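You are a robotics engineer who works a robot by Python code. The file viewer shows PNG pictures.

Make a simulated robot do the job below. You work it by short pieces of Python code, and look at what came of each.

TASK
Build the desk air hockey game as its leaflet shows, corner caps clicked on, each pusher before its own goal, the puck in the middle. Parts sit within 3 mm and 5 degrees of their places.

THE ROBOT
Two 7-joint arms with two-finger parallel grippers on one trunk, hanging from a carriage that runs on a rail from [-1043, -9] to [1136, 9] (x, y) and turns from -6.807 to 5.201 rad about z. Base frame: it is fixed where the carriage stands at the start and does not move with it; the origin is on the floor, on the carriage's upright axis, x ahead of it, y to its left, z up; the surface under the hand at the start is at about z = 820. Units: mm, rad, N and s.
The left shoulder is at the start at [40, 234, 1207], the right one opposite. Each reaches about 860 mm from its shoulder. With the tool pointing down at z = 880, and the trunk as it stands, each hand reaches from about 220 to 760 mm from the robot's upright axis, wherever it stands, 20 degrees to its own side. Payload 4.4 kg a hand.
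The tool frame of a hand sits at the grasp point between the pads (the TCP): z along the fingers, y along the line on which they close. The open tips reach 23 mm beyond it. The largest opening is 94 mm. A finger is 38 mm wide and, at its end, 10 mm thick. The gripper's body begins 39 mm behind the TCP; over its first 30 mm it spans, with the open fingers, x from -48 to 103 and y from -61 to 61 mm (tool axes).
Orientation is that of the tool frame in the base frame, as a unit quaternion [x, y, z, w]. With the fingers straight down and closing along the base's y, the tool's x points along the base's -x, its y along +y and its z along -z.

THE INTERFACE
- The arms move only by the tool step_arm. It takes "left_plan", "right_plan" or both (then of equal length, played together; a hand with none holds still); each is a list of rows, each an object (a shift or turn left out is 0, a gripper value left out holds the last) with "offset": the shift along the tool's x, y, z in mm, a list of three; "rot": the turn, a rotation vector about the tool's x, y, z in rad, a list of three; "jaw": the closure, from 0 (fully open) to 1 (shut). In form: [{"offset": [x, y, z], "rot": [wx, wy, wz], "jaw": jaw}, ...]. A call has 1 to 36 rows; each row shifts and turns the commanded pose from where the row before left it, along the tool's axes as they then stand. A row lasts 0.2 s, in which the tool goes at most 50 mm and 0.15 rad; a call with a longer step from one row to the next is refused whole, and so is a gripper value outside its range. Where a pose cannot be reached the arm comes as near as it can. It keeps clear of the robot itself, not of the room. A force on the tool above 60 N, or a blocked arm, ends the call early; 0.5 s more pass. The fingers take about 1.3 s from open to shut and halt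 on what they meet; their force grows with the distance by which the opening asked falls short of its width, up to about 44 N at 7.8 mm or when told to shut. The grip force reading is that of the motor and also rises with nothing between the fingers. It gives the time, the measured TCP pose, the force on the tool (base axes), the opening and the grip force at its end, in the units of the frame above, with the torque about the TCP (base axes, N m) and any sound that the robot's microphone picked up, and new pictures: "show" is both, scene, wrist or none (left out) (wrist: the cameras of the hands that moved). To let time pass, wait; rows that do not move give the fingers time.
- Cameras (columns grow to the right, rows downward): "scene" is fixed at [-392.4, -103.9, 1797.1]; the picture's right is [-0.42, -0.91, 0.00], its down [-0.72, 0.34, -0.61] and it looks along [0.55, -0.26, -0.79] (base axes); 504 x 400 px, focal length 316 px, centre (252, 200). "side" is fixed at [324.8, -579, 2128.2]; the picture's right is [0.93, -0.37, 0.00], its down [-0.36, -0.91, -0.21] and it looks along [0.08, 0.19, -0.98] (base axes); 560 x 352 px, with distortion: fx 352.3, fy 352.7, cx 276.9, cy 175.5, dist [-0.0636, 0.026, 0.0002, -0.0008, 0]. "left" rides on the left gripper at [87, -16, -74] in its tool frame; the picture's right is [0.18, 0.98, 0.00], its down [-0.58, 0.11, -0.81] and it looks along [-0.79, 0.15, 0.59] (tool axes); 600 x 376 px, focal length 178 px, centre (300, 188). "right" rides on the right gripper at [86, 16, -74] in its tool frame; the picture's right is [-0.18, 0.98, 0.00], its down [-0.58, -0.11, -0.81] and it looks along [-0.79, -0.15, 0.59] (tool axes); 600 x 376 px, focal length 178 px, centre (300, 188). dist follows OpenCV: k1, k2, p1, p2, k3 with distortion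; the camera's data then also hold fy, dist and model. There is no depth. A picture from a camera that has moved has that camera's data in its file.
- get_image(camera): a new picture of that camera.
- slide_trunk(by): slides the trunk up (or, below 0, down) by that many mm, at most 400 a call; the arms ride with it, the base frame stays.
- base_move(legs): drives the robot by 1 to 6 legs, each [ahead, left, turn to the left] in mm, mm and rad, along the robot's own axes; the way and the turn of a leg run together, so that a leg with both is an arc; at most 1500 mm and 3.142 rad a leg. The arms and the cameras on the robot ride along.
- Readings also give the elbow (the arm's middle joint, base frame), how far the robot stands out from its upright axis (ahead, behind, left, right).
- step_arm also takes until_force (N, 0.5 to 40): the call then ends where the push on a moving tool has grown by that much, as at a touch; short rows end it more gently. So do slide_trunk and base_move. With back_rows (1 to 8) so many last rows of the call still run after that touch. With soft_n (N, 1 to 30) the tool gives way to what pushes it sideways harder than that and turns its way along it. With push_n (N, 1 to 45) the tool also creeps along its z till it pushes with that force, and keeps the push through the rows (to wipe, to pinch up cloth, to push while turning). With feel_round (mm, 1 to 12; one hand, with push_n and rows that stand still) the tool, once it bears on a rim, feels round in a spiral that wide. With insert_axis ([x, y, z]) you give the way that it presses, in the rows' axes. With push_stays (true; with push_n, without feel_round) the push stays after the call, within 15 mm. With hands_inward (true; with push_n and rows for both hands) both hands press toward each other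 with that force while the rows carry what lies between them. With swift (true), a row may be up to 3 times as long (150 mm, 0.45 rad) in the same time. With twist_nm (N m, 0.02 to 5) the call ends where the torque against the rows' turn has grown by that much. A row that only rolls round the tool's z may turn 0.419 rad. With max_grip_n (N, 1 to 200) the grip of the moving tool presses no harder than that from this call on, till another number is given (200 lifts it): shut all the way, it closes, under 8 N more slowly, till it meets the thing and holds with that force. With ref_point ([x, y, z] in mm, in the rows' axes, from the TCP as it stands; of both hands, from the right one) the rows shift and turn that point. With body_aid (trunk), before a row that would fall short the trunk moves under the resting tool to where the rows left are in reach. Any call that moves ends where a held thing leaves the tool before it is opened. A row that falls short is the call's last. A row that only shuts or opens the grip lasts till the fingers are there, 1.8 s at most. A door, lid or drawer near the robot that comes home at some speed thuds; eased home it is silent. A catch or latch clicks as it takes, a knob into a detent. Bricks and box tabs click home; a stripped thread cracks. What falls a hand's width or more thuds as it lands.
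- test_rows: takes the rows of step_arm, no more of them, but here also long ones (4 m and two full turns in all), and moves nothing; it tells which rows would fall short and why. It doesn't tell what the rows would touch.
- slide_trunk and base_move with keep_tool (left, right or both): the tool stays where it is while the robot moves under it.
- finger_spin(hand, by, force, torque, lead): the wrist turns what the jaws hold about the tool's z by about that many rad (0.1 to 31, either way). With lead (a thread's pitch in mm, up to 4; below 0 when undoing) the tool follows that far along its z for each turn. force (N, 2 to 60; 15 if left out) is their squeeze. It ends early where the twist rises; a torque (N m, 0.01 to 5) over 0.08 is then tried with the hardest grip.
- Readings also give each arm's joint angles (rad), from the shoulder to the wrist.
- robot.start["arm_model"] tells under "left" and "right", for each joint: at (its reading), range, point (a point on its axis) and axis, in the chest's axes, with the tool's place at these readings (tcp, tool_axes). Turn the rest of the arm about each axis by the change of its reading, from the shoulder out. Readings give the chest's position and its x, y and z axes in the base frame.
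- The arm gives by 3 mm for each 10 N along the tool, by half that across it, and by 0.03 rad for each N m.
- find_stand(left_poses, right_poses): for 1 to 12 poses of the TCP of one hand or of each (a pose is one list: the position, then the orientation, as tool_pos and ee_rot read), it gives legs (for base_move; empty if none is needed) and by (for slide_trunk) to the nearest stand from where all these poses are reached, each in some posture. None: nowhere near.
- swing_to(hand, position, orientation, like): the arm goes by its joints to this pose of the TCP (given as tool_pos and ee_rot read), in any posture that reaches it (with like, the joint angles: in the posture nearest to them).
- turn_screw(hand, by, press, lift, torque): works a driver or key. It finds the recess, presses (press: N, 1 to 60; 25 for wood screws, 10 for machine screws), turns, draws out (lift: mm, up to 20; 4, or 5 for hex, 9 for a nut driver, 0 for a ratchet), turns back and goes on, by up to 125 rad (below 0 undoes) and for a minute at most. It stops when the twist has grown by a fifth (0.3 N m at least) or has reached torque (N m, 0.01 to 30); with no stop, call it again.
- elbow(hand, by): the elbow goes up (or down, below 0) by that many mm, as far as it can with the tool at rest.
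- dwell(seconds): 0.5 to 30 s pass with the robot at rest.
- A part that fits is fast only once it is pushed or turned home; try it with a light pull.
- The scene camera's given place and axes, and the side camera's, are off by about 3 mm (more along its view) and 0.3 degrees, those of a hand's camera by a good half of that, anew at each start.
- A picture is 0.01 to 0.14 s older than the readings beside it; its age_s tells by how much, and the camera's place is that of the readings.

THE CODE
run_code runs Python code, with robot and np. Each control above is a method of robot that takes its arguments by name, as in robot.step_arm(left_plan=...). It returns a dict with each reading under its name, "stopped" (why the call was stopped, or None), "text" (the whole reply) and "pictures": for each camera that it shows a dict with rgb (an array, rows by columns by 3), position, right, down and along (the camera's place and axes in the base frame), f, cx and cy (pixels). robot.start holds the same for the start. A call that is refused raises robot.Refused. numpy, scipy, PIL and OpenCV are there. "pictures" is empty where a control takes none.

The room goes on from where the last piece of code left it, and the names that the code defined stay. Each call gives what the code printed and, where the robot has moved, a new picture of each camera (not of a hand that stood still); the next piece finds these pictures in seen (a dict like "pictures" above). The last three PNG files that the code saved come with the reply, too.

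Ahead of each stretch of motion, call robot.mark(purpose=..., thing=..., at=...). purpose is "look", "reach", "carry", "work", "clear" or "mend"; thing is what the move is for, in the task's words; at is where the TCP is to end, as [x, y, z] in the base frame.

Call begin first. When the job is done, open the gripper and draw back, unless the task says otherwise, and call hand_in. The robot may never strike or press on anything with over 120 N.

Request:
begin()

```text
The code runs in /workdir/runs/start0.
time_s: 0.0
left_tool_pos: [513.8, -66.0, 1111.5]
left_ee_rot: [-0.001, 1.0, 0.001, 0.0]
left_ft_force: [0.3, 0.5, -0.6]
left_wrist_torque: [-0.02, -0.01, 0.0]
left_grip_width: 94.0
left_gripper_force: 0.0
left_joint angles: [1.365, 0.021, -1.087, 1.456, 1.285, -2.011, 1.319]
left_elbow: [410.4, 213.9, 1144.5]
right_tool_pos: [278.2, -427.7, 1094.8]
right_ee_rot: [-0.001, 1.0, 0.0, 0.0]
right_ft_force: [0.3, -1.1, -0.3]
right_wrist_torque: [-0.03, -0.02, 0.01]
right_grip_width: 94.2
right_gripper_force: 0.0
right_joint angles: [-0.354, 1.304, 0.709, 2.414, 1.656, -1.984, 0.721]
right_elbow: [36.7, -601.1, 1127.1]
trunk travel left (down, up): [-344.0, 426.0]
robot x, y, heading: [-3.0, 1.7, 0.0]
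stands out: [561.0, 94.0, 304.0, 679.0]
chest position: [-0.5, -0.1, 1207.0]
chest axes: [[1.0, 0.0, 0.0], [0.0, 1.0, 0.0], [0.0, 0.0, 1.0]]
at 0 s; pictures: scene, right, left, side
```

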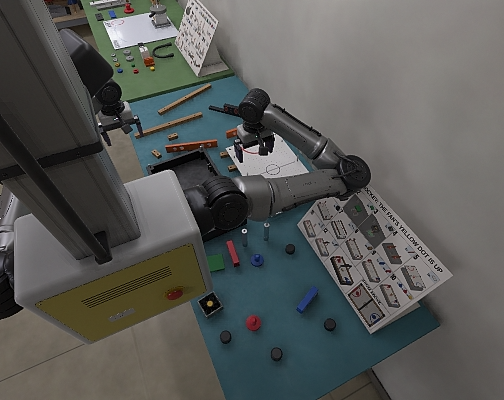

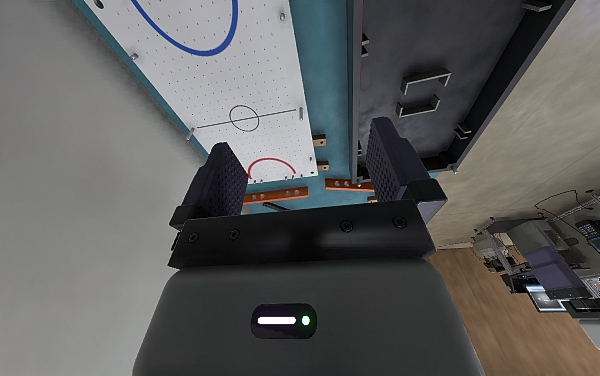

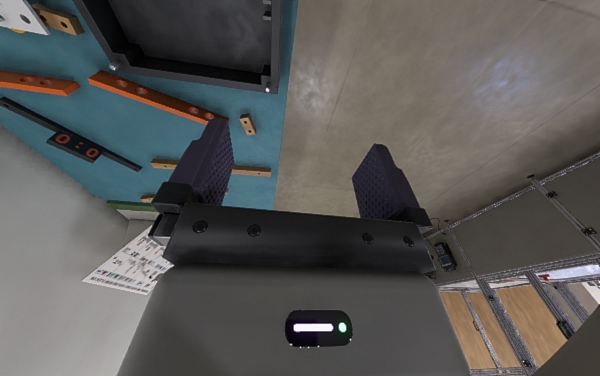

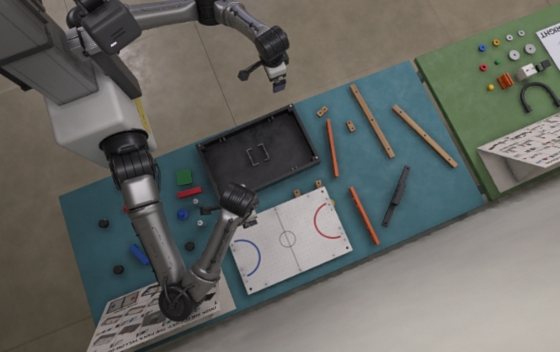

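```python
import numpy as np, cv2
from PIL import Image
print(robot.start.keys())
for k,v in robot.start.items():
    if k not in ('pictures','text'): print(k, v)
P=robot.start['pictures']
for k,v in P.items():
    print(k,{a:b for a,b in v.items() if a!='rgb'}, v['rgb'].shape)
def up(img,box,s,name):
    x0,y0,x1,y1=box
    c=img[y0:y1,x0:x1]
    c=cv2.resize(c,None,fx=s,fy=s,interpolation=cv2.INTER_CUBIC)
    Image.fromarray(c).save(name)
up(P['scene']['rgb'],(280,170,470,350),6,'a.png')
up(P['side']['rgb'],(50,50,500,352),3,'b.png')
up(P['scene']['rgb'],(120,70,360,400),4,'c.png')
```

```text
dict_keys(['stopped', 'text', 'time_s', 'left_tool_pos', 'left_ee_rot', 'left_ft_force', 'left_wrist_torque', 'left_grip_width', 'left_gripper_force', 'left_joint angles', 'left_elbow', 'right_tool_pos', 'right_ee_rot', 'right_ft_force', 'right_wrist_torque', 'right_grip_width', 'right_gripper_force', 'right_joint angles', 'right_elbow', 'trunk travel left (down, up)', 'robot x, y, heading', 'stands out', 'chest position', 'chest axes', 'pictures', 'arm_model'])
stopped None
time_s 0.0
left_tool_pos [513.8, -66.0, 1111.5]
left_ee_rot [-0.001, 1.0, 0.001, 0.0]
left_ft_force [0.3, 0.5, -0.6]
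left_wrist_torque [-0.02, -0.01, 0.0]
left_grip_width 94.0
left_gripper_force 0.0
left_joint angles [1.365, 0.021, -1.087, 1.456, 1.285, -2.011, 1.319]
left_elbow [410.4, 213.9, 1144.5]
right_tool_pos [278.2, -427.7, 1094.8]
right_ee_rot [-0.001, 1.0, 0.0, 0.0]
right_ft_force [0.3, -1.1, -0.3]
right_wrist_torque [-0.03, -0.02, 0.01]
right_grip_width 94.2
right_gripper_force 0.0
right_joint angles [-0.354, 1.304, 0.709, 2.414, 1.656, -1.984, 0.721]
right_elbow [36.7, -601.1, 1127.1]
trunk travel left (down, up) [-344.0, 426.0]
robot x, y, heading [-3.0, 1.7, 0.0]
stands out [561.0, 94.0, 304.0, 679.0]
chest position [-0.5, -0.1, 1207.0]
chest axes [[1.0, 0.0, 0.0], [0.0, 1.0, 0.0], [0.0, 0.0, 1.0]]
arm_model {'left': {'at': [1.36432, 0.02164, -1.08682, 1.45578, 1.28491, -2.0101, 1.31912], 'range': [[-1.15192, 2.96706], [-0.40143, 2.56563], [-2.56563, 2.56563], [0.03491, 2.51327], [-2.86234, 2.86234], [-2.00713, 2.00713], [-3.00197, 3.00197]], 'point': [[40.0, 161.4, 0.0], [40.0, 234.4, 0.0], [149.9, 236.8, -23.0], [410.0, 214.8, -62.6], [463.5, 127.3, -26.3], [513.5, -66.7, 67.7], [513.5, -66.7, 12.7]], 'axis': [[0.0, -1.0, 0.0], [0.205, 0.0, 0.9788], [-0.9785, -0.0217, 0.2049], [-0.1716, -0.4652, -0.8684], [-0.2257, 0.8766, -0.425], [-0.9684, -0.2493, 0.0002], [0.0003, -0.0003, 1.0]], 'slides': [False, False, False, False, False, False, False], 'tcp': [513.5, -66.6, -94.3], 'tool_axes': [[-1.0, -0.0003, 0.0003], [-0.0003, 1.0, 0.0003], [-0.0003, 0.0003, -1.0]]}, 'right': {'at': [-0.355, 1.30376, 0.70913, 2.41292, 1.65562, -1.98392, 0.7203], 'range': [[-1.15192, 2.96706], [-0.40143, 2.56563], [-2.56563, 2.56563], [0.03491, 2.51327], [-2.86234, 2.86234], [-2.00713, 2.00713], [-3.00197, 3.00197]], 'point': [[40.0, -161.4, 0.0], [40.0, -234.3, 0.0], [29.7, -342.7, -27.8], [34.7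, -600.9, -82.5], [126.1, -562.0, -38.3], [278.3, -428.0, 50.5], [278.3, -428.1, -4.5]], 'axis': [[0.0, -1.0, 0.0], [-0.9376, 0.0, 0.3477], [-0.0917, -0.9646, -0.2474], [-0.3561, -0.2003, 0.9127], [0.6876, 0.6052, 0.4011], [0.6606, -0.7507, 0.0003], [-0.0001, -0.0005, -1.0]], 'slides': [False, False, False, False, False, False, False], 'tcp': [278.3, -428.1, -111.5], 'tool_axes': [[-1.0, -0.0014, 0.0001], [-0.0014, 1.0, -0.0005], [-0.0001, -0.0005, -1.0]]}}
scene {'position': array([-392.4, -103.9, 1797.1]), 'right': array([-0.4242, -0.9056,  0.    ]), 'down': array([-0.7158,  0.3353, -0.6125]), 'along': array([ 0.5546, -0.2598, -0.7905]), 'f': 316.2, 'cx': 252.0, 'cy': 200.0, 'age_s': 0.072} (400, 504, 3)
right {'position': array([ 191.6, -411.4, 1170. ]), 'right': array([ 1.835e-01,  9.831e-01, -1.000e-04]), 'down': array([ 0.5821, -0.1086,  0.8059]), 'along': array([ 0.7921, -0.1478, -0.5921]), 'f': 177.7, 'cx': 300.0, 'cy': 188.0, 'age_s': 0.02} (376, 600, 3)
left {'position': array([ 425.4,  -84. , 1188.3]), 'right': array([-0.1834,  0.9831, -0.0016]), 'down': array([0.5819, 0.1099, 0.8058]), 'along': array([ 0.7923,  0.1468, -0.5922]), 'f': 177.7, 'cx': 300.0, 'cy': 188.0, 'age_s': 0.041} (376, 600, 3)
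side {'position': array([ 324.8, -579. , 2128.2]), 'right': array([ 0.9283, -0.3718,  0.    ]), 'down': array([-0.3636, -0.9079, -0.2085]), 'along': array([ 0.0775,  0.1935, -0.978 ]), 'f': 352.3, 'cx': 276.9, 'cy': 175.5, 'fy': 352.7, 'dist': array([-0.0636,  0.026 ,  0.0002, -0.0008,  0.    ]), 'model': 'radial', 'age_s': 0.048} (352, 560, 3)
at 0 s; pictures: a.png, b.png, c.png
```

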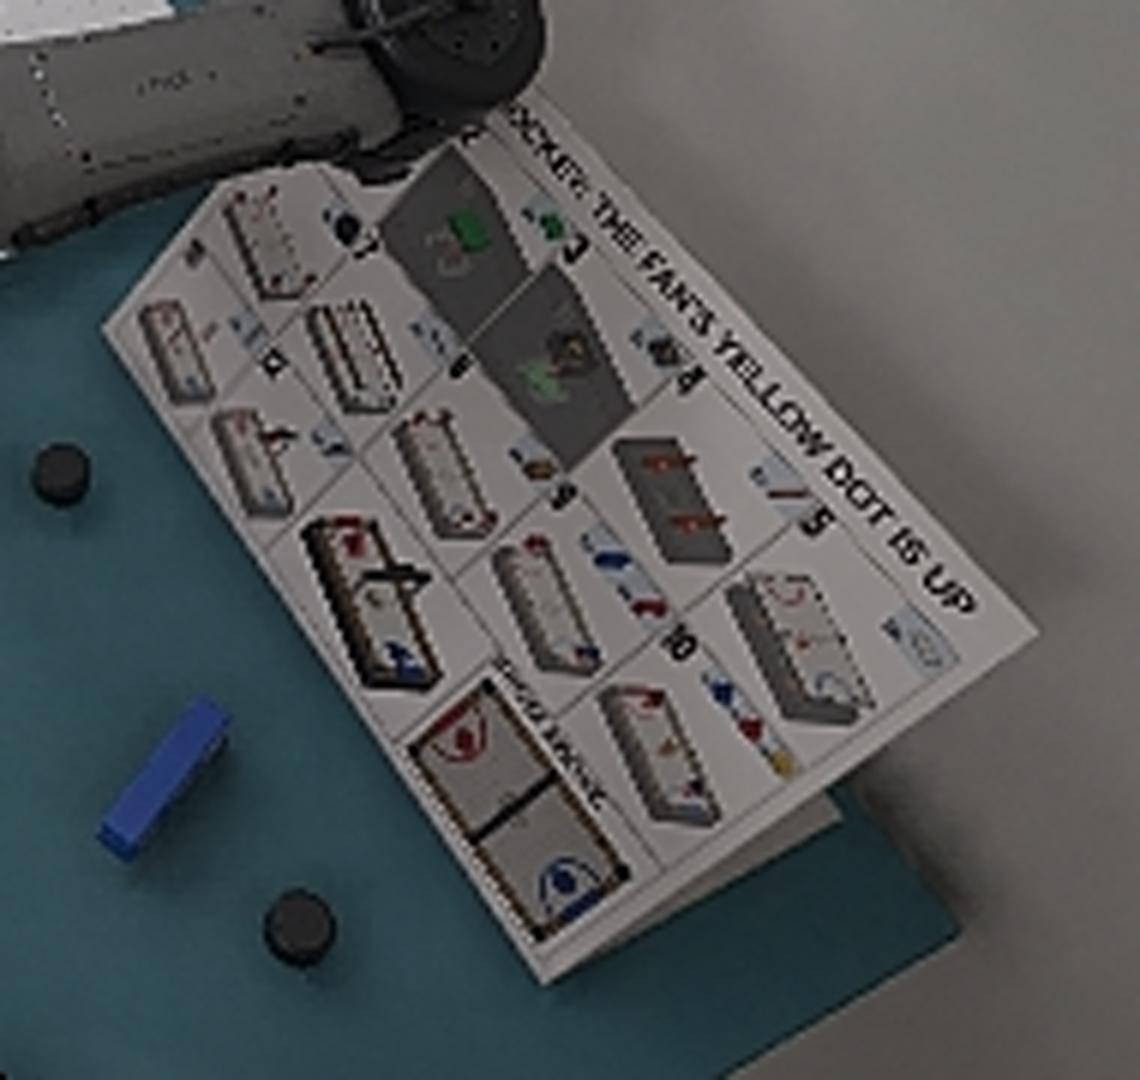

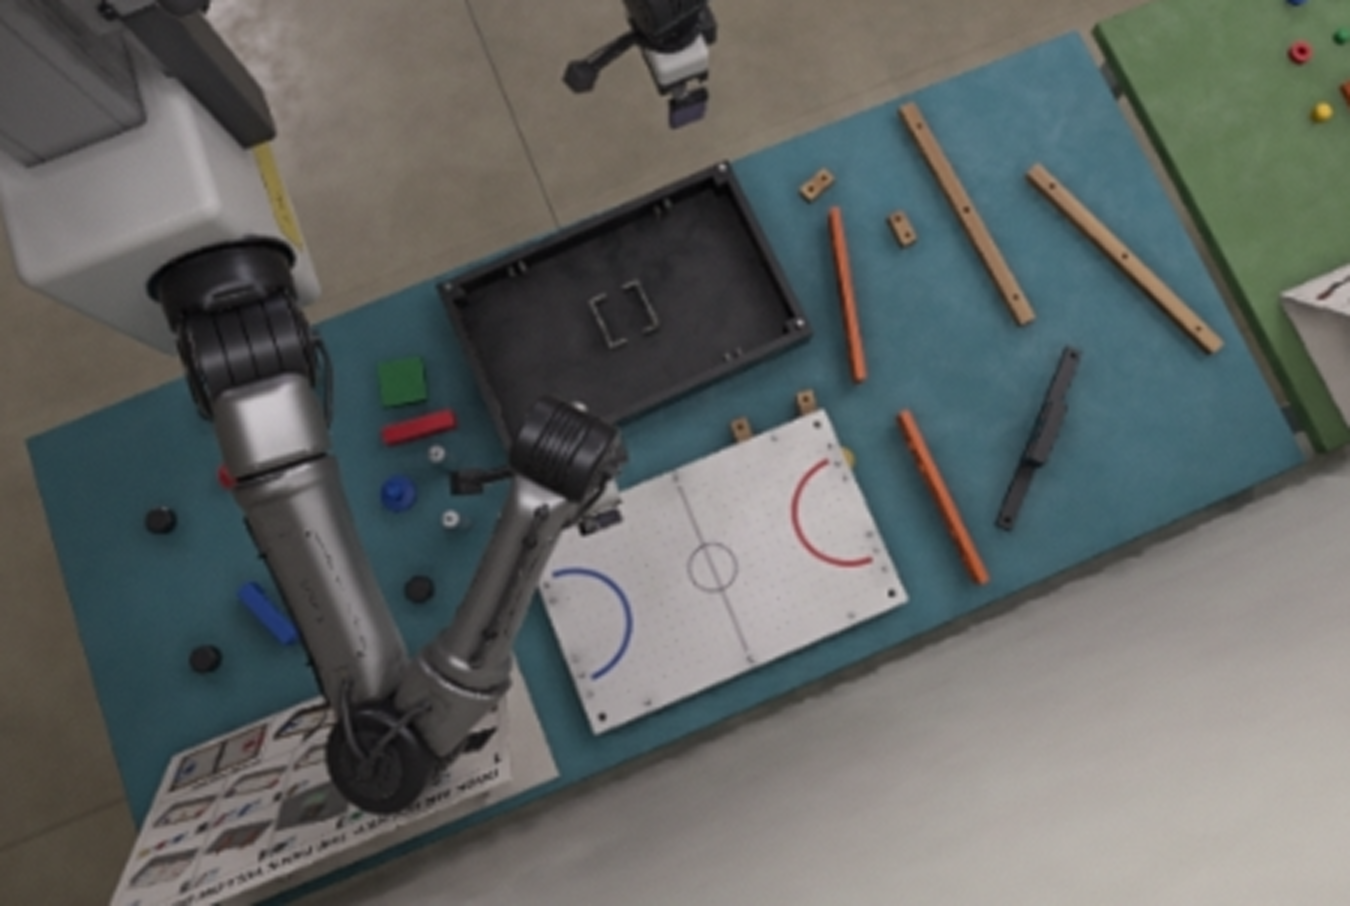

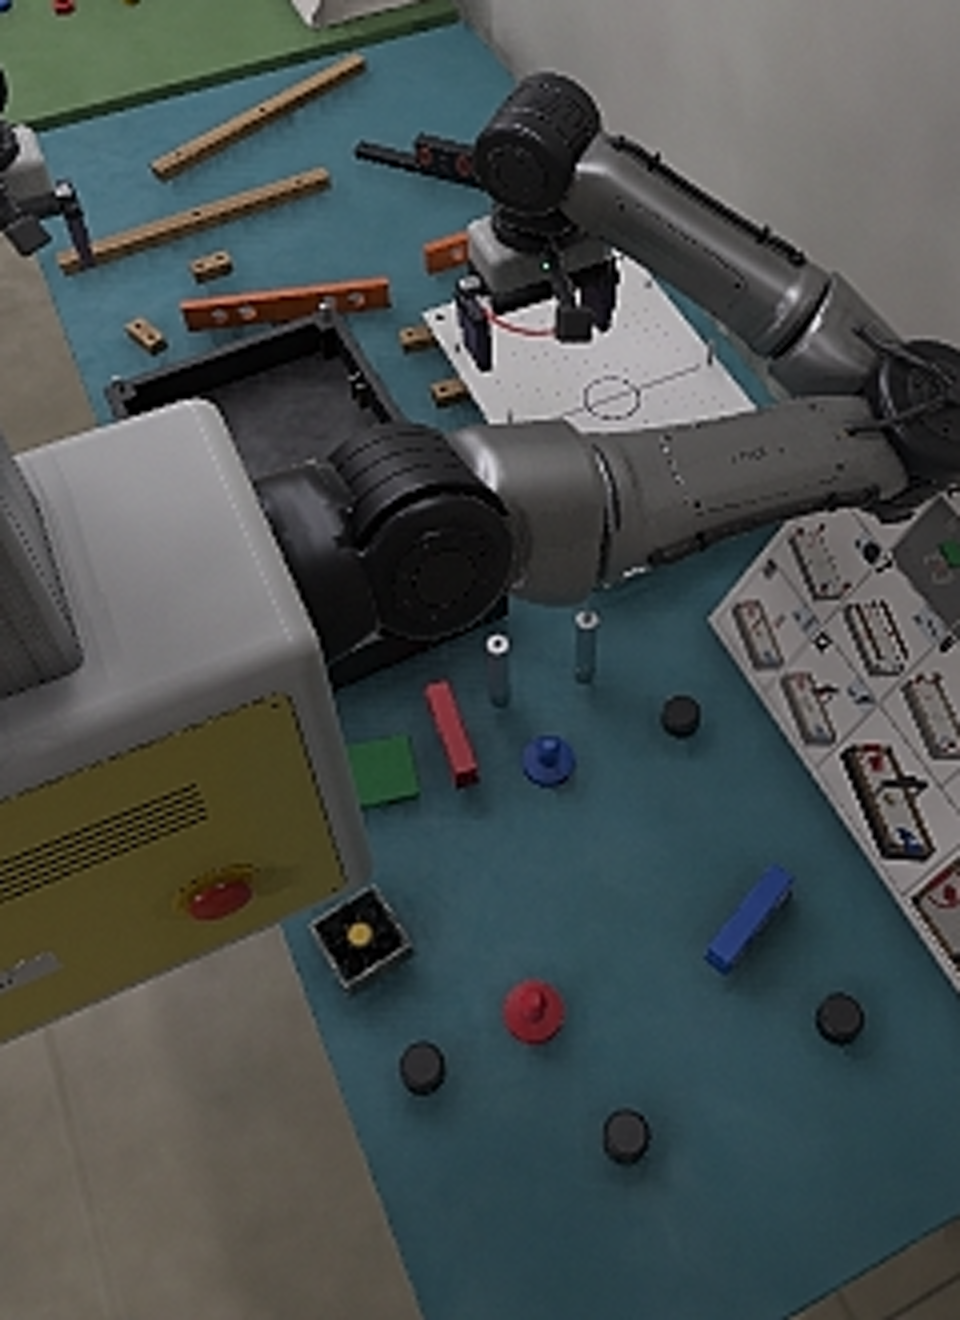

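```python
import time
from scipy.spatial.transform import Rotation as Rot
def camR(c): return np.array([c['right'],c['down'],c['along']],float)
def proj(c,X):
    X=np.asarray(X,float); sh=X.shape[:-1]
    d=(X.reshape(-1,3)-np.asarray(c['position']))@camR(c).T
    z=np.where(d[:,2]>1e-3,d[:,2],np.nan)
    x=d[:,0]/z;y=d[:,1]/z
    if 'dist' in c and c['dist'] is not None:
        k1,k2,p1,p2,k3=c['dist'];r2=x*x+y*y;k=1+k1*r2+k2*r2*r2+k3*r2**3
        x,y=x*k+2*p1*x*y+p2*(r2+2*x*x), y*k+p1*(r2+2*y*y)+2*p2*x*y
    return np.stack([c['f']*x+c['cx'],c.get('fy',c['f'])*y+c['cy']],-1).reshape(sh+(2,))
def ray(c,u,v):
    x=(u-c['cx'])/c['f'];y=(v-c['cy'])/c.get('fy',c['f'])
    if 'dist' in c and c['dist'] is not None:
        p=cv2.undistortPoints(np.array([[[x,y]]],float),np.eye(3),np.array(c['dist'],float))[0,0];x,y=p
    d=np.array([x,y,1.])@camR(c);return d/np.linalg.norm(d)
def unp(c,u,v,z):
    d=ray(c,u,v);p=np.asarray(c['position'],float);return p+d*(z-p[2])/d[2]
def tri(obs):
    A=np.zeros((3,3));b=np.zeros(3)
    for c,u,v in obs:
        d=ray(c,u,v);M=np.eye(3)-np.outer(d,d);A+=M;b+=M@np.asarray(c['position'])
    X=np.linalg.solve(A,b)
    return X,[np.round(proj(c,X)-[u,v],2) for c,u,v in obs]
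def avg(cam,n=8):
    ims=[]
    for i in range(n):
        r=robot.get_image(camera=cam); c=r['pictures'][cam]; ims.append(c['rgb'].astype(np.float32))
    c=dict(c); c['rgb']=np.clip(np.mean(ims,0)+.5,0,255).astype(np.uint8); c['fl']=np.mean(ims,0); return c
t=time.time()
S0=avg('scene',10); D0=avg('side',10); print(time.time()-t)
R0=avg('right',6); L0=avg('left',6)
def ortho(c,z,x0,x1,y0,y1,s,name=None,grid=50,gain=1.0,gamma=1.0):
    # picture: x right, y up
    xs=x0+(np.arange(int((x1-x0)*s))+.5)/s; ys=y1-(np.arange(int((y1-y0)*s))+.5)/s
    X,Y=np.meshgrid(xs,ys); uv=proj(c,np.stack([X,Y,np.full_like(X,z)],-1))
    uv=np.nan_to_num(uv,nan=-100).astype(np.float32)
    src=c.get('fl',c['rgb']).astype(np.float32)
    im=cv2.remap(src,uv[...,0]-PX,uv[...,1]-PX,cv2.INTER_CUBIC)
    im=np.clip(255*(np.clip(im*gain,0,255)/255)**gamma,0,255).astype(np.uint8)
    if grid:
        im=np.ascontiguousarray(im); ov=im.copy()
        for x in np.arange(np.ceil(x0/grid)*grid,x1,grid):
            u=int((x-x0)*s);cv2.line(ov,(u,0),(u,im.shape[0]),(255,255,0),1)
        for y in np.arange(np.ceil(y0/grid)*grid,y1,grid):
            v=int((y1-y)*s);cv2.line(ov,(0,v),(im.shape[1],v),(255,255,0),1)
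        im=cv2.addWeighted(im,.75,ov,.25,0)
        for x in np.arange(np.ceil(x0/grid)*grid,x1,grid):
            u=int((x-x0)*s);cv2.putText(im,'%d'%x,(u+2,12),0,.4,(255,255,0),1)
        for y in np.arange(np.ceil(y0/grid)*grid,y1,grid):
            v=int((y1-y)*s);cv2.putText(im,'%d'%y,(2,v-2),0,.4,(255,255,0),1)
    if name: Image.fromarray(im).save(name)
    return im
PX=0.5
ortho(D0,820,-450,1000,-950,-100,1.1,'a.png',gamma=.8)
ortho(S0,820,-450,1000,-950,-100,1.1,'b.png',gamma=.7)
up(S0['rgb'],(280,170,470,350),6,'c.png')
```

```text
5.550202369689941
at 0 s; pictures: a.png, b.png, c.png
```

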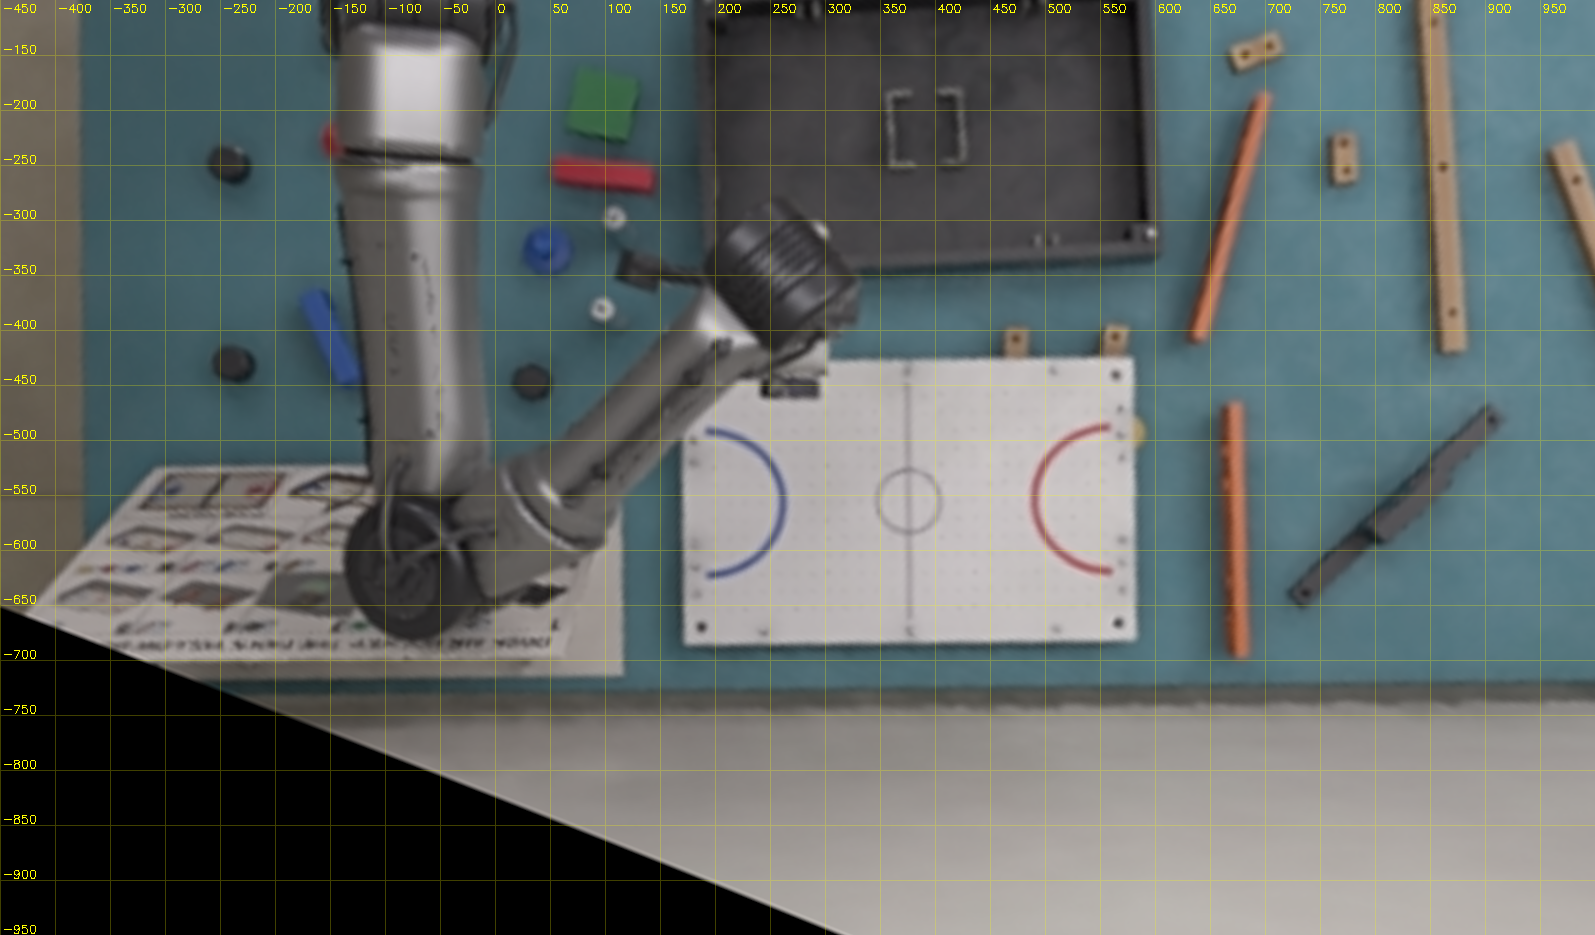

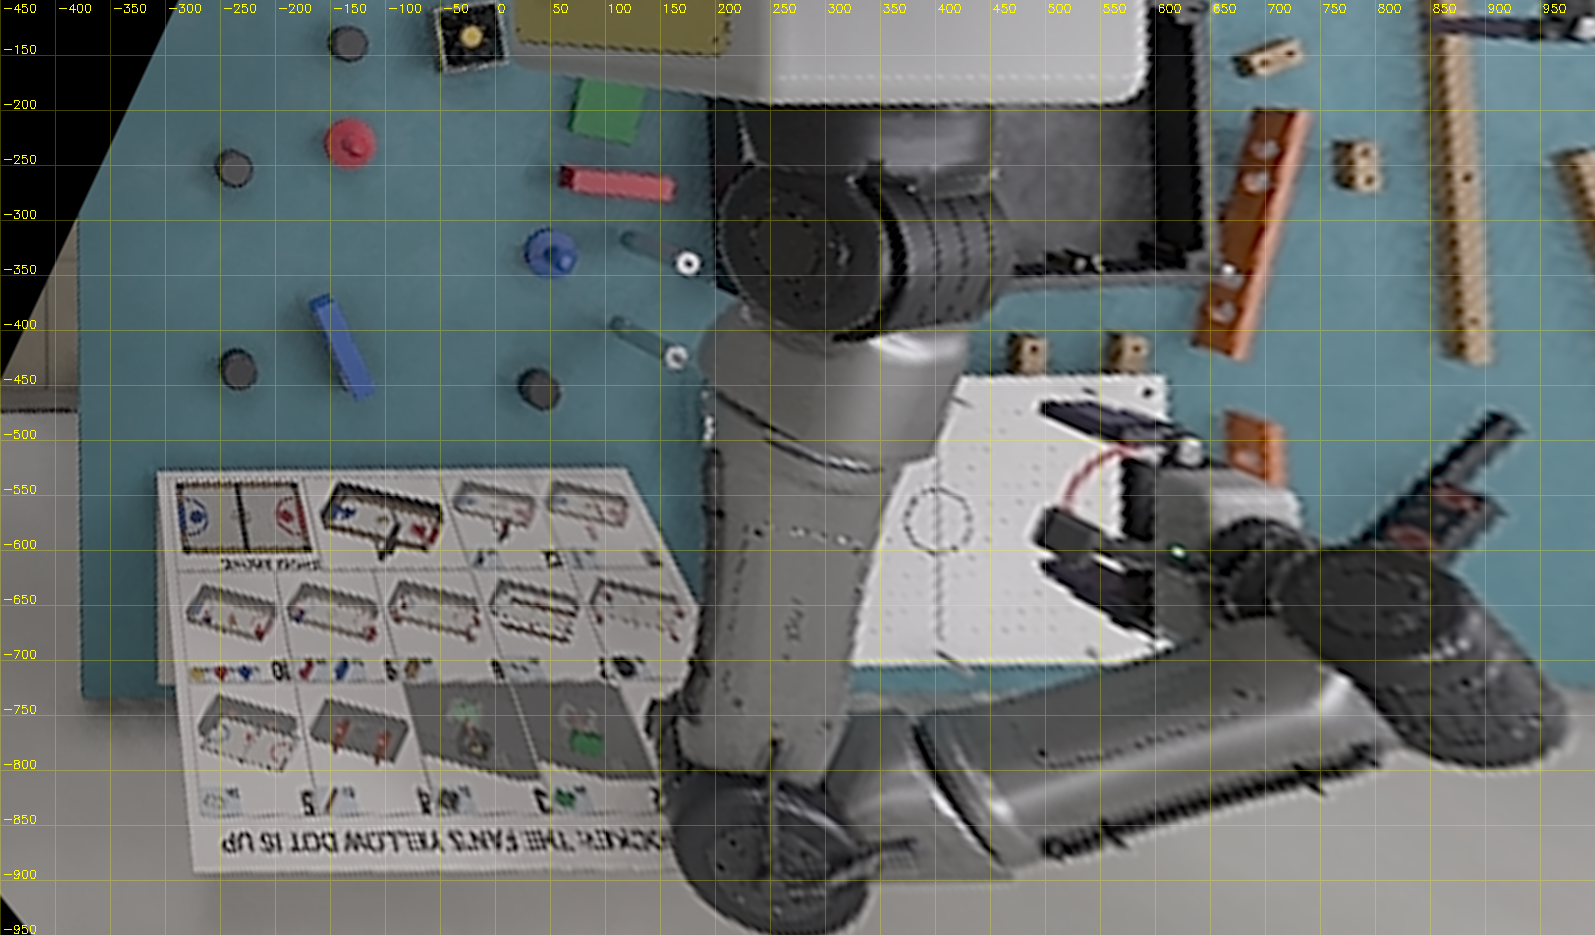

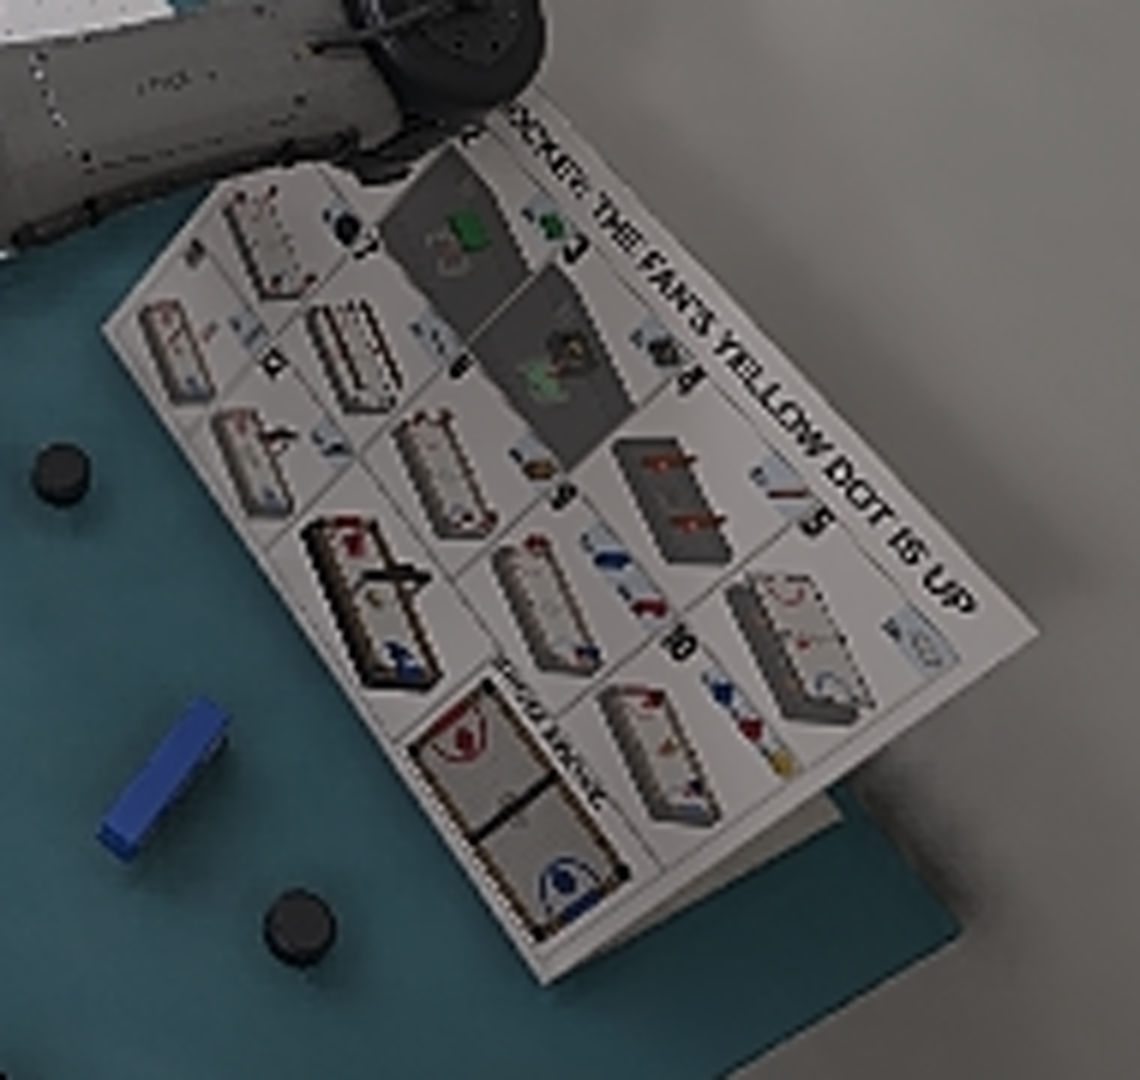

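```python
ortho(D0,820,450,1150,-750,0,2,'a.png',gamma=.8)
up(R0['rgb'],(60,0,600,260),3,'b.png')
up(L0['rgb'],(0,0,330,220),4,'c.png')
```

```text
at 0 s; pictures: a.png, b.png, c.png
```

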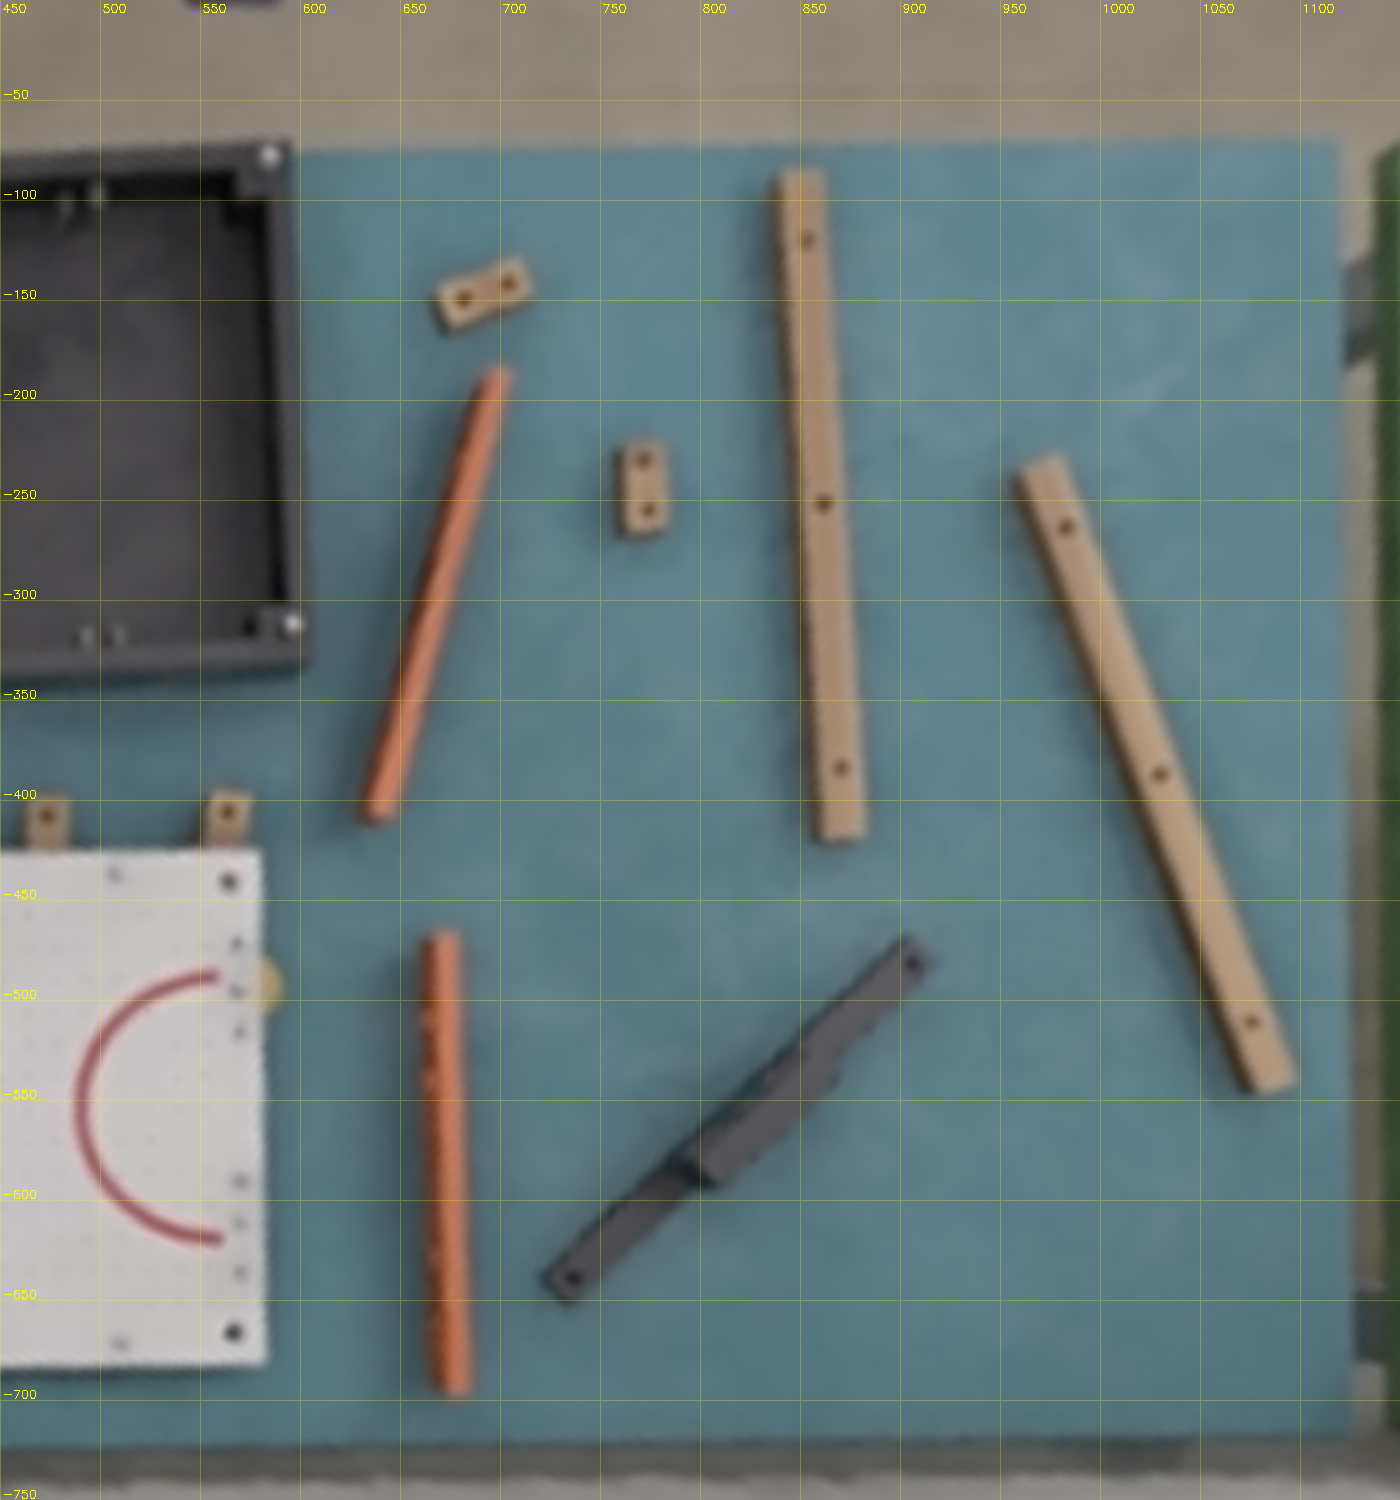

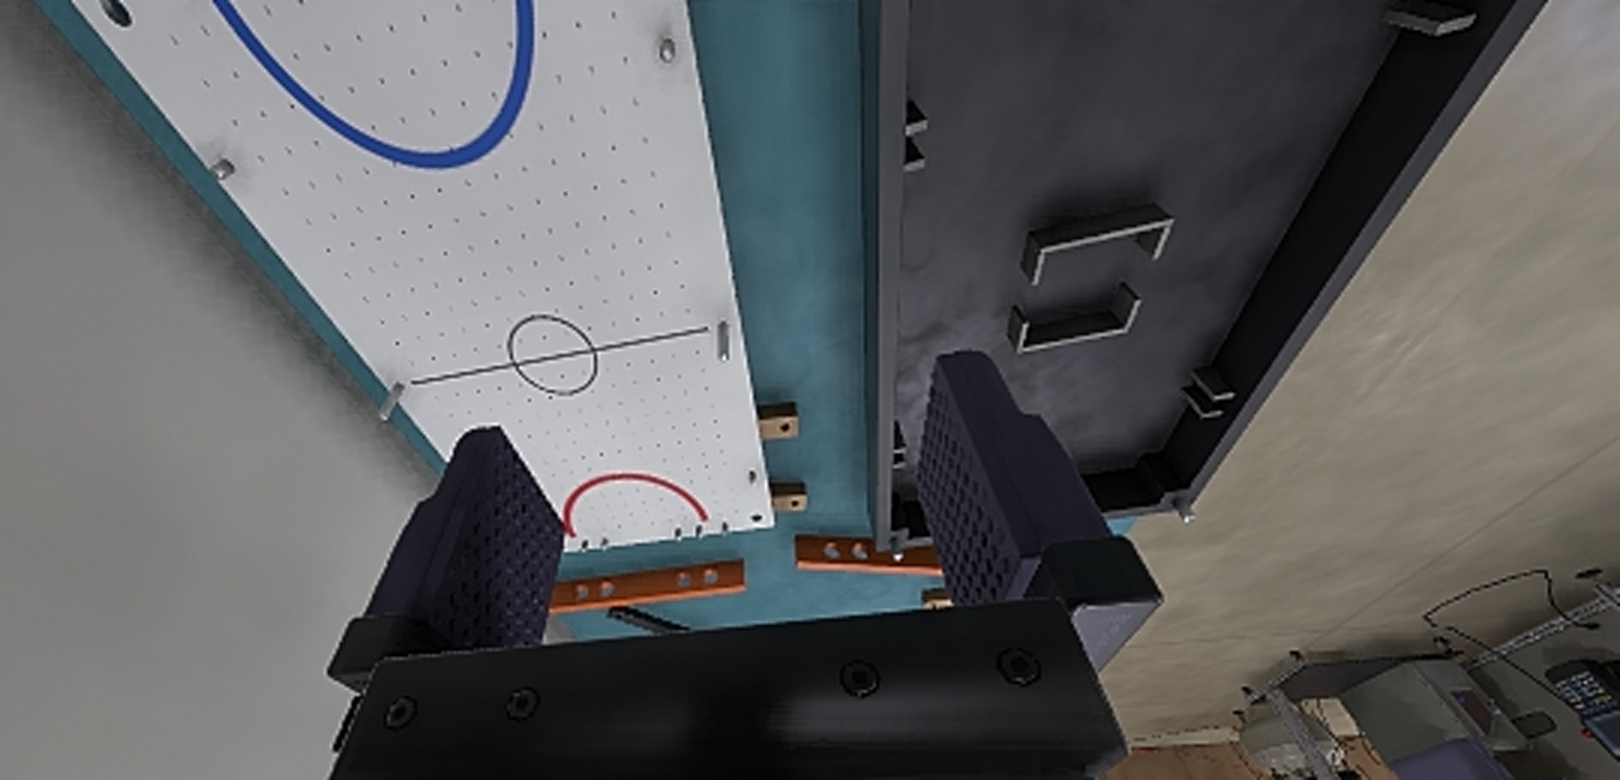

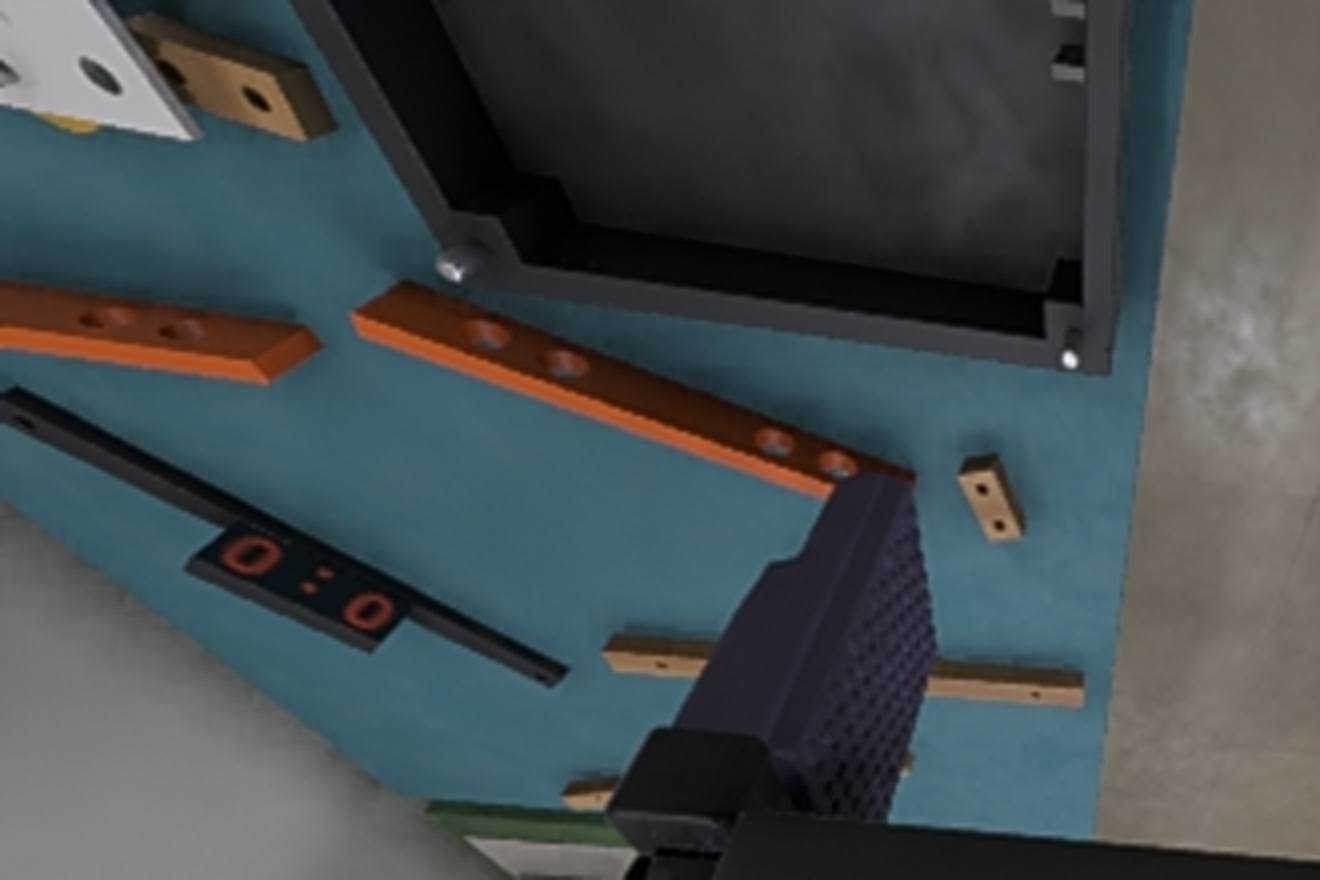

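```python
def crop(c,box,s,name,grid=10,gamma=1.0,gain=1.0):
    x0,y0,x1,y1=box
    src=c.get('fl',c['rgb']).astype(np.float32)
    U,V=np.meshgrid(x0+(np.arange(int((x1-x0)*s))+.5)/s,y0+(np.arange(int((y1-y0)*s))+.5)/s)
    im=cv2.remap(src,(U-PX).astype(np.float32),(V-PX).astype(np.float32),cv2.INTER_CUBIC)
    im=np.ascontiguousarray(np.clip(255*(np.clip(im*gain,0,255)/255)**gamma,0,255).astype(np.uint8))
    if grid:
        for x in range(int(np.ceil(x0/grid)*grid),int(x1),grid):
            u=int((x-x0)*s);cv2.line(im,(u,0),(u,8),(255,255,0),1);cv2.putText(im,'%d'%x,(u+2,18),0,.35,(255,255,0),1)
        for y in range(int(np.ceil(y0/grid)*grid),int(y1),grid):
            v=int((y-y0)*s);cv2.line(im,(0,v),(8,v),(255,255,0),1);cv2.putText(im,'%d'%y,(10,v+4),0,.35,(255,255,0),1)
    if name: Image.fromarray(im).save(name)
    return im
# leaflet corners
print(unp(S0,280+545/6,170+985/6,820), unp(S0,280+101/6,170+328/6,820))
print('top right',tri([(S0,280+1040/6,170+632/6),(D0,50+100/3,50+925/3)]))
# deck corner (+x,+y)
print('deck',tri([(S0,120+422/4,70+313/4),(D0,50+822/3,50+408/3),(R0,60+773/3,526/3),(L0,200/4,139/4)]))
print('tray pin a',tri([(S0,120+326/4,70+304/4),(D0,50+800/3,50+323/3),(R0,60+897/3,553/3),(L0,453/4,267/4)]))
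print('tray pin b',tri([(S0,120+117/4,70+384/4),(D0,50+724/3,50+167/3),(R0,60+1188/3,517/3),(L0,1070/4,358/4)]))
print('post1',tri([(S0,120+498/4,70+645/4),(D0,50+437/3,50+454/3)]))
print('post2',tri([(S0,120+587/4,70+620/4),(D0,50+451/3,50+519/3)]))
print('cap',tri([(S0,120+681/4,70+712/4),(D0,50+418/3,50+589/3)]))
A=unp(S0,280+101/6,170+328/6,820);B=unp(S0,280+545/6,170+985/6,820)
C=tri([(S0,280+1040/6,170+632/6),(D0,50+100/3,50+925/3)])[0]
print(A,B,C,np.linalg.norm(A-B),np.linalg.norm(C-B),(C-B)@(A-B))
def plane_view(c,O,ex,ey,w,h,s,name,gamma=1.0,gain=1.0,off=(0,0)):
    a=off[0]+(np.arange(int(w*s))+.5)/s;b=off[1]+(np.arange(int(h*s))+.5)/s
    Aa,Bb=np.meshgrid(a,b);X=O+Aa[...,None]*ex+Bb[...,None]*ey
    uv=np.nan_to_num(proj(c,X),nan=-100).astype(np.float32)
    im=cv2.remap(c.get('fl',c['rgb']).astype(np.float32),uv[...,0]-PX,uv[...,1]-PX,cv2.INTER_CUBIC)
    im=np.clip(255*(np.clip(im*gain,0,255)/255)**gamma,0,255).astype(np.uint8)
    if name: Image.fromarray(im).save(name)
    return im
ex=(B-A)/np.linalg.norm(B-A);ey=(B-C);ey-=ex*(ex@ey);ey/=np.linalg.norm(ey)
LO=A+(C-B)
plane_view(S0,LO,ex,ey,440,320,3.5,'a.png',gain=1.5,off=(-10,-10))
```

```text
[-307.32365668 -529.82168127  820.        ] [ 118.84861008 -525.90124962  820.        ]
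top right (array([-298.45590519, -664.36331505, 1087.94856733]), [array([-6.31, -0.61]), array([-3.08,  4.61])])
deck (array([ 570.07597926, -430.05821922,  854.03898146]), [array([0.32, 0.59]), array([-0.26,  0.73]), array([0.89, 0.95]), array([1.41, 1.74])])
tray pin a (array([ 578.29397412, -329.08337803,  896.37495922]), [array([0.29, 1.18]), array([-0.4 ,  0.61]), array([0.18, 1.97]), array([1.83, 1.98])])
tray pin b (array([ 570.50837117, -107.47597368,  891.55827794]), [array([ 0.31, -0.33]), array([-0.39,  0.64]), array([-0.18,  0.08]), array([2.05, 1.22])])
post1 (array([ 123.41924135, -317.93307161,  908.56210968]), [array([-0.07,  0.02]), array([-0.01,  0.08])])
post2 (array([ 113.78098373, -395.24840297,  909.37229356]), [array([-0.07,  0.02]), array([-0.02,  0.09])])
cap (array([  36.22873291, -449.11937451,  838.134825  ]), [array([-0.15,  0.01]), array([-0.04,  0.16])])
[ 118.84861008 -525.90124962  820.        ] [-307.32365668 -529.82168127  820.        ] [-298.45590519 -664.36331505 1087.94856733] 426.1902987383037 299.96086906721763 3251.7284741718427
at 0 s; pictures: a.png
```

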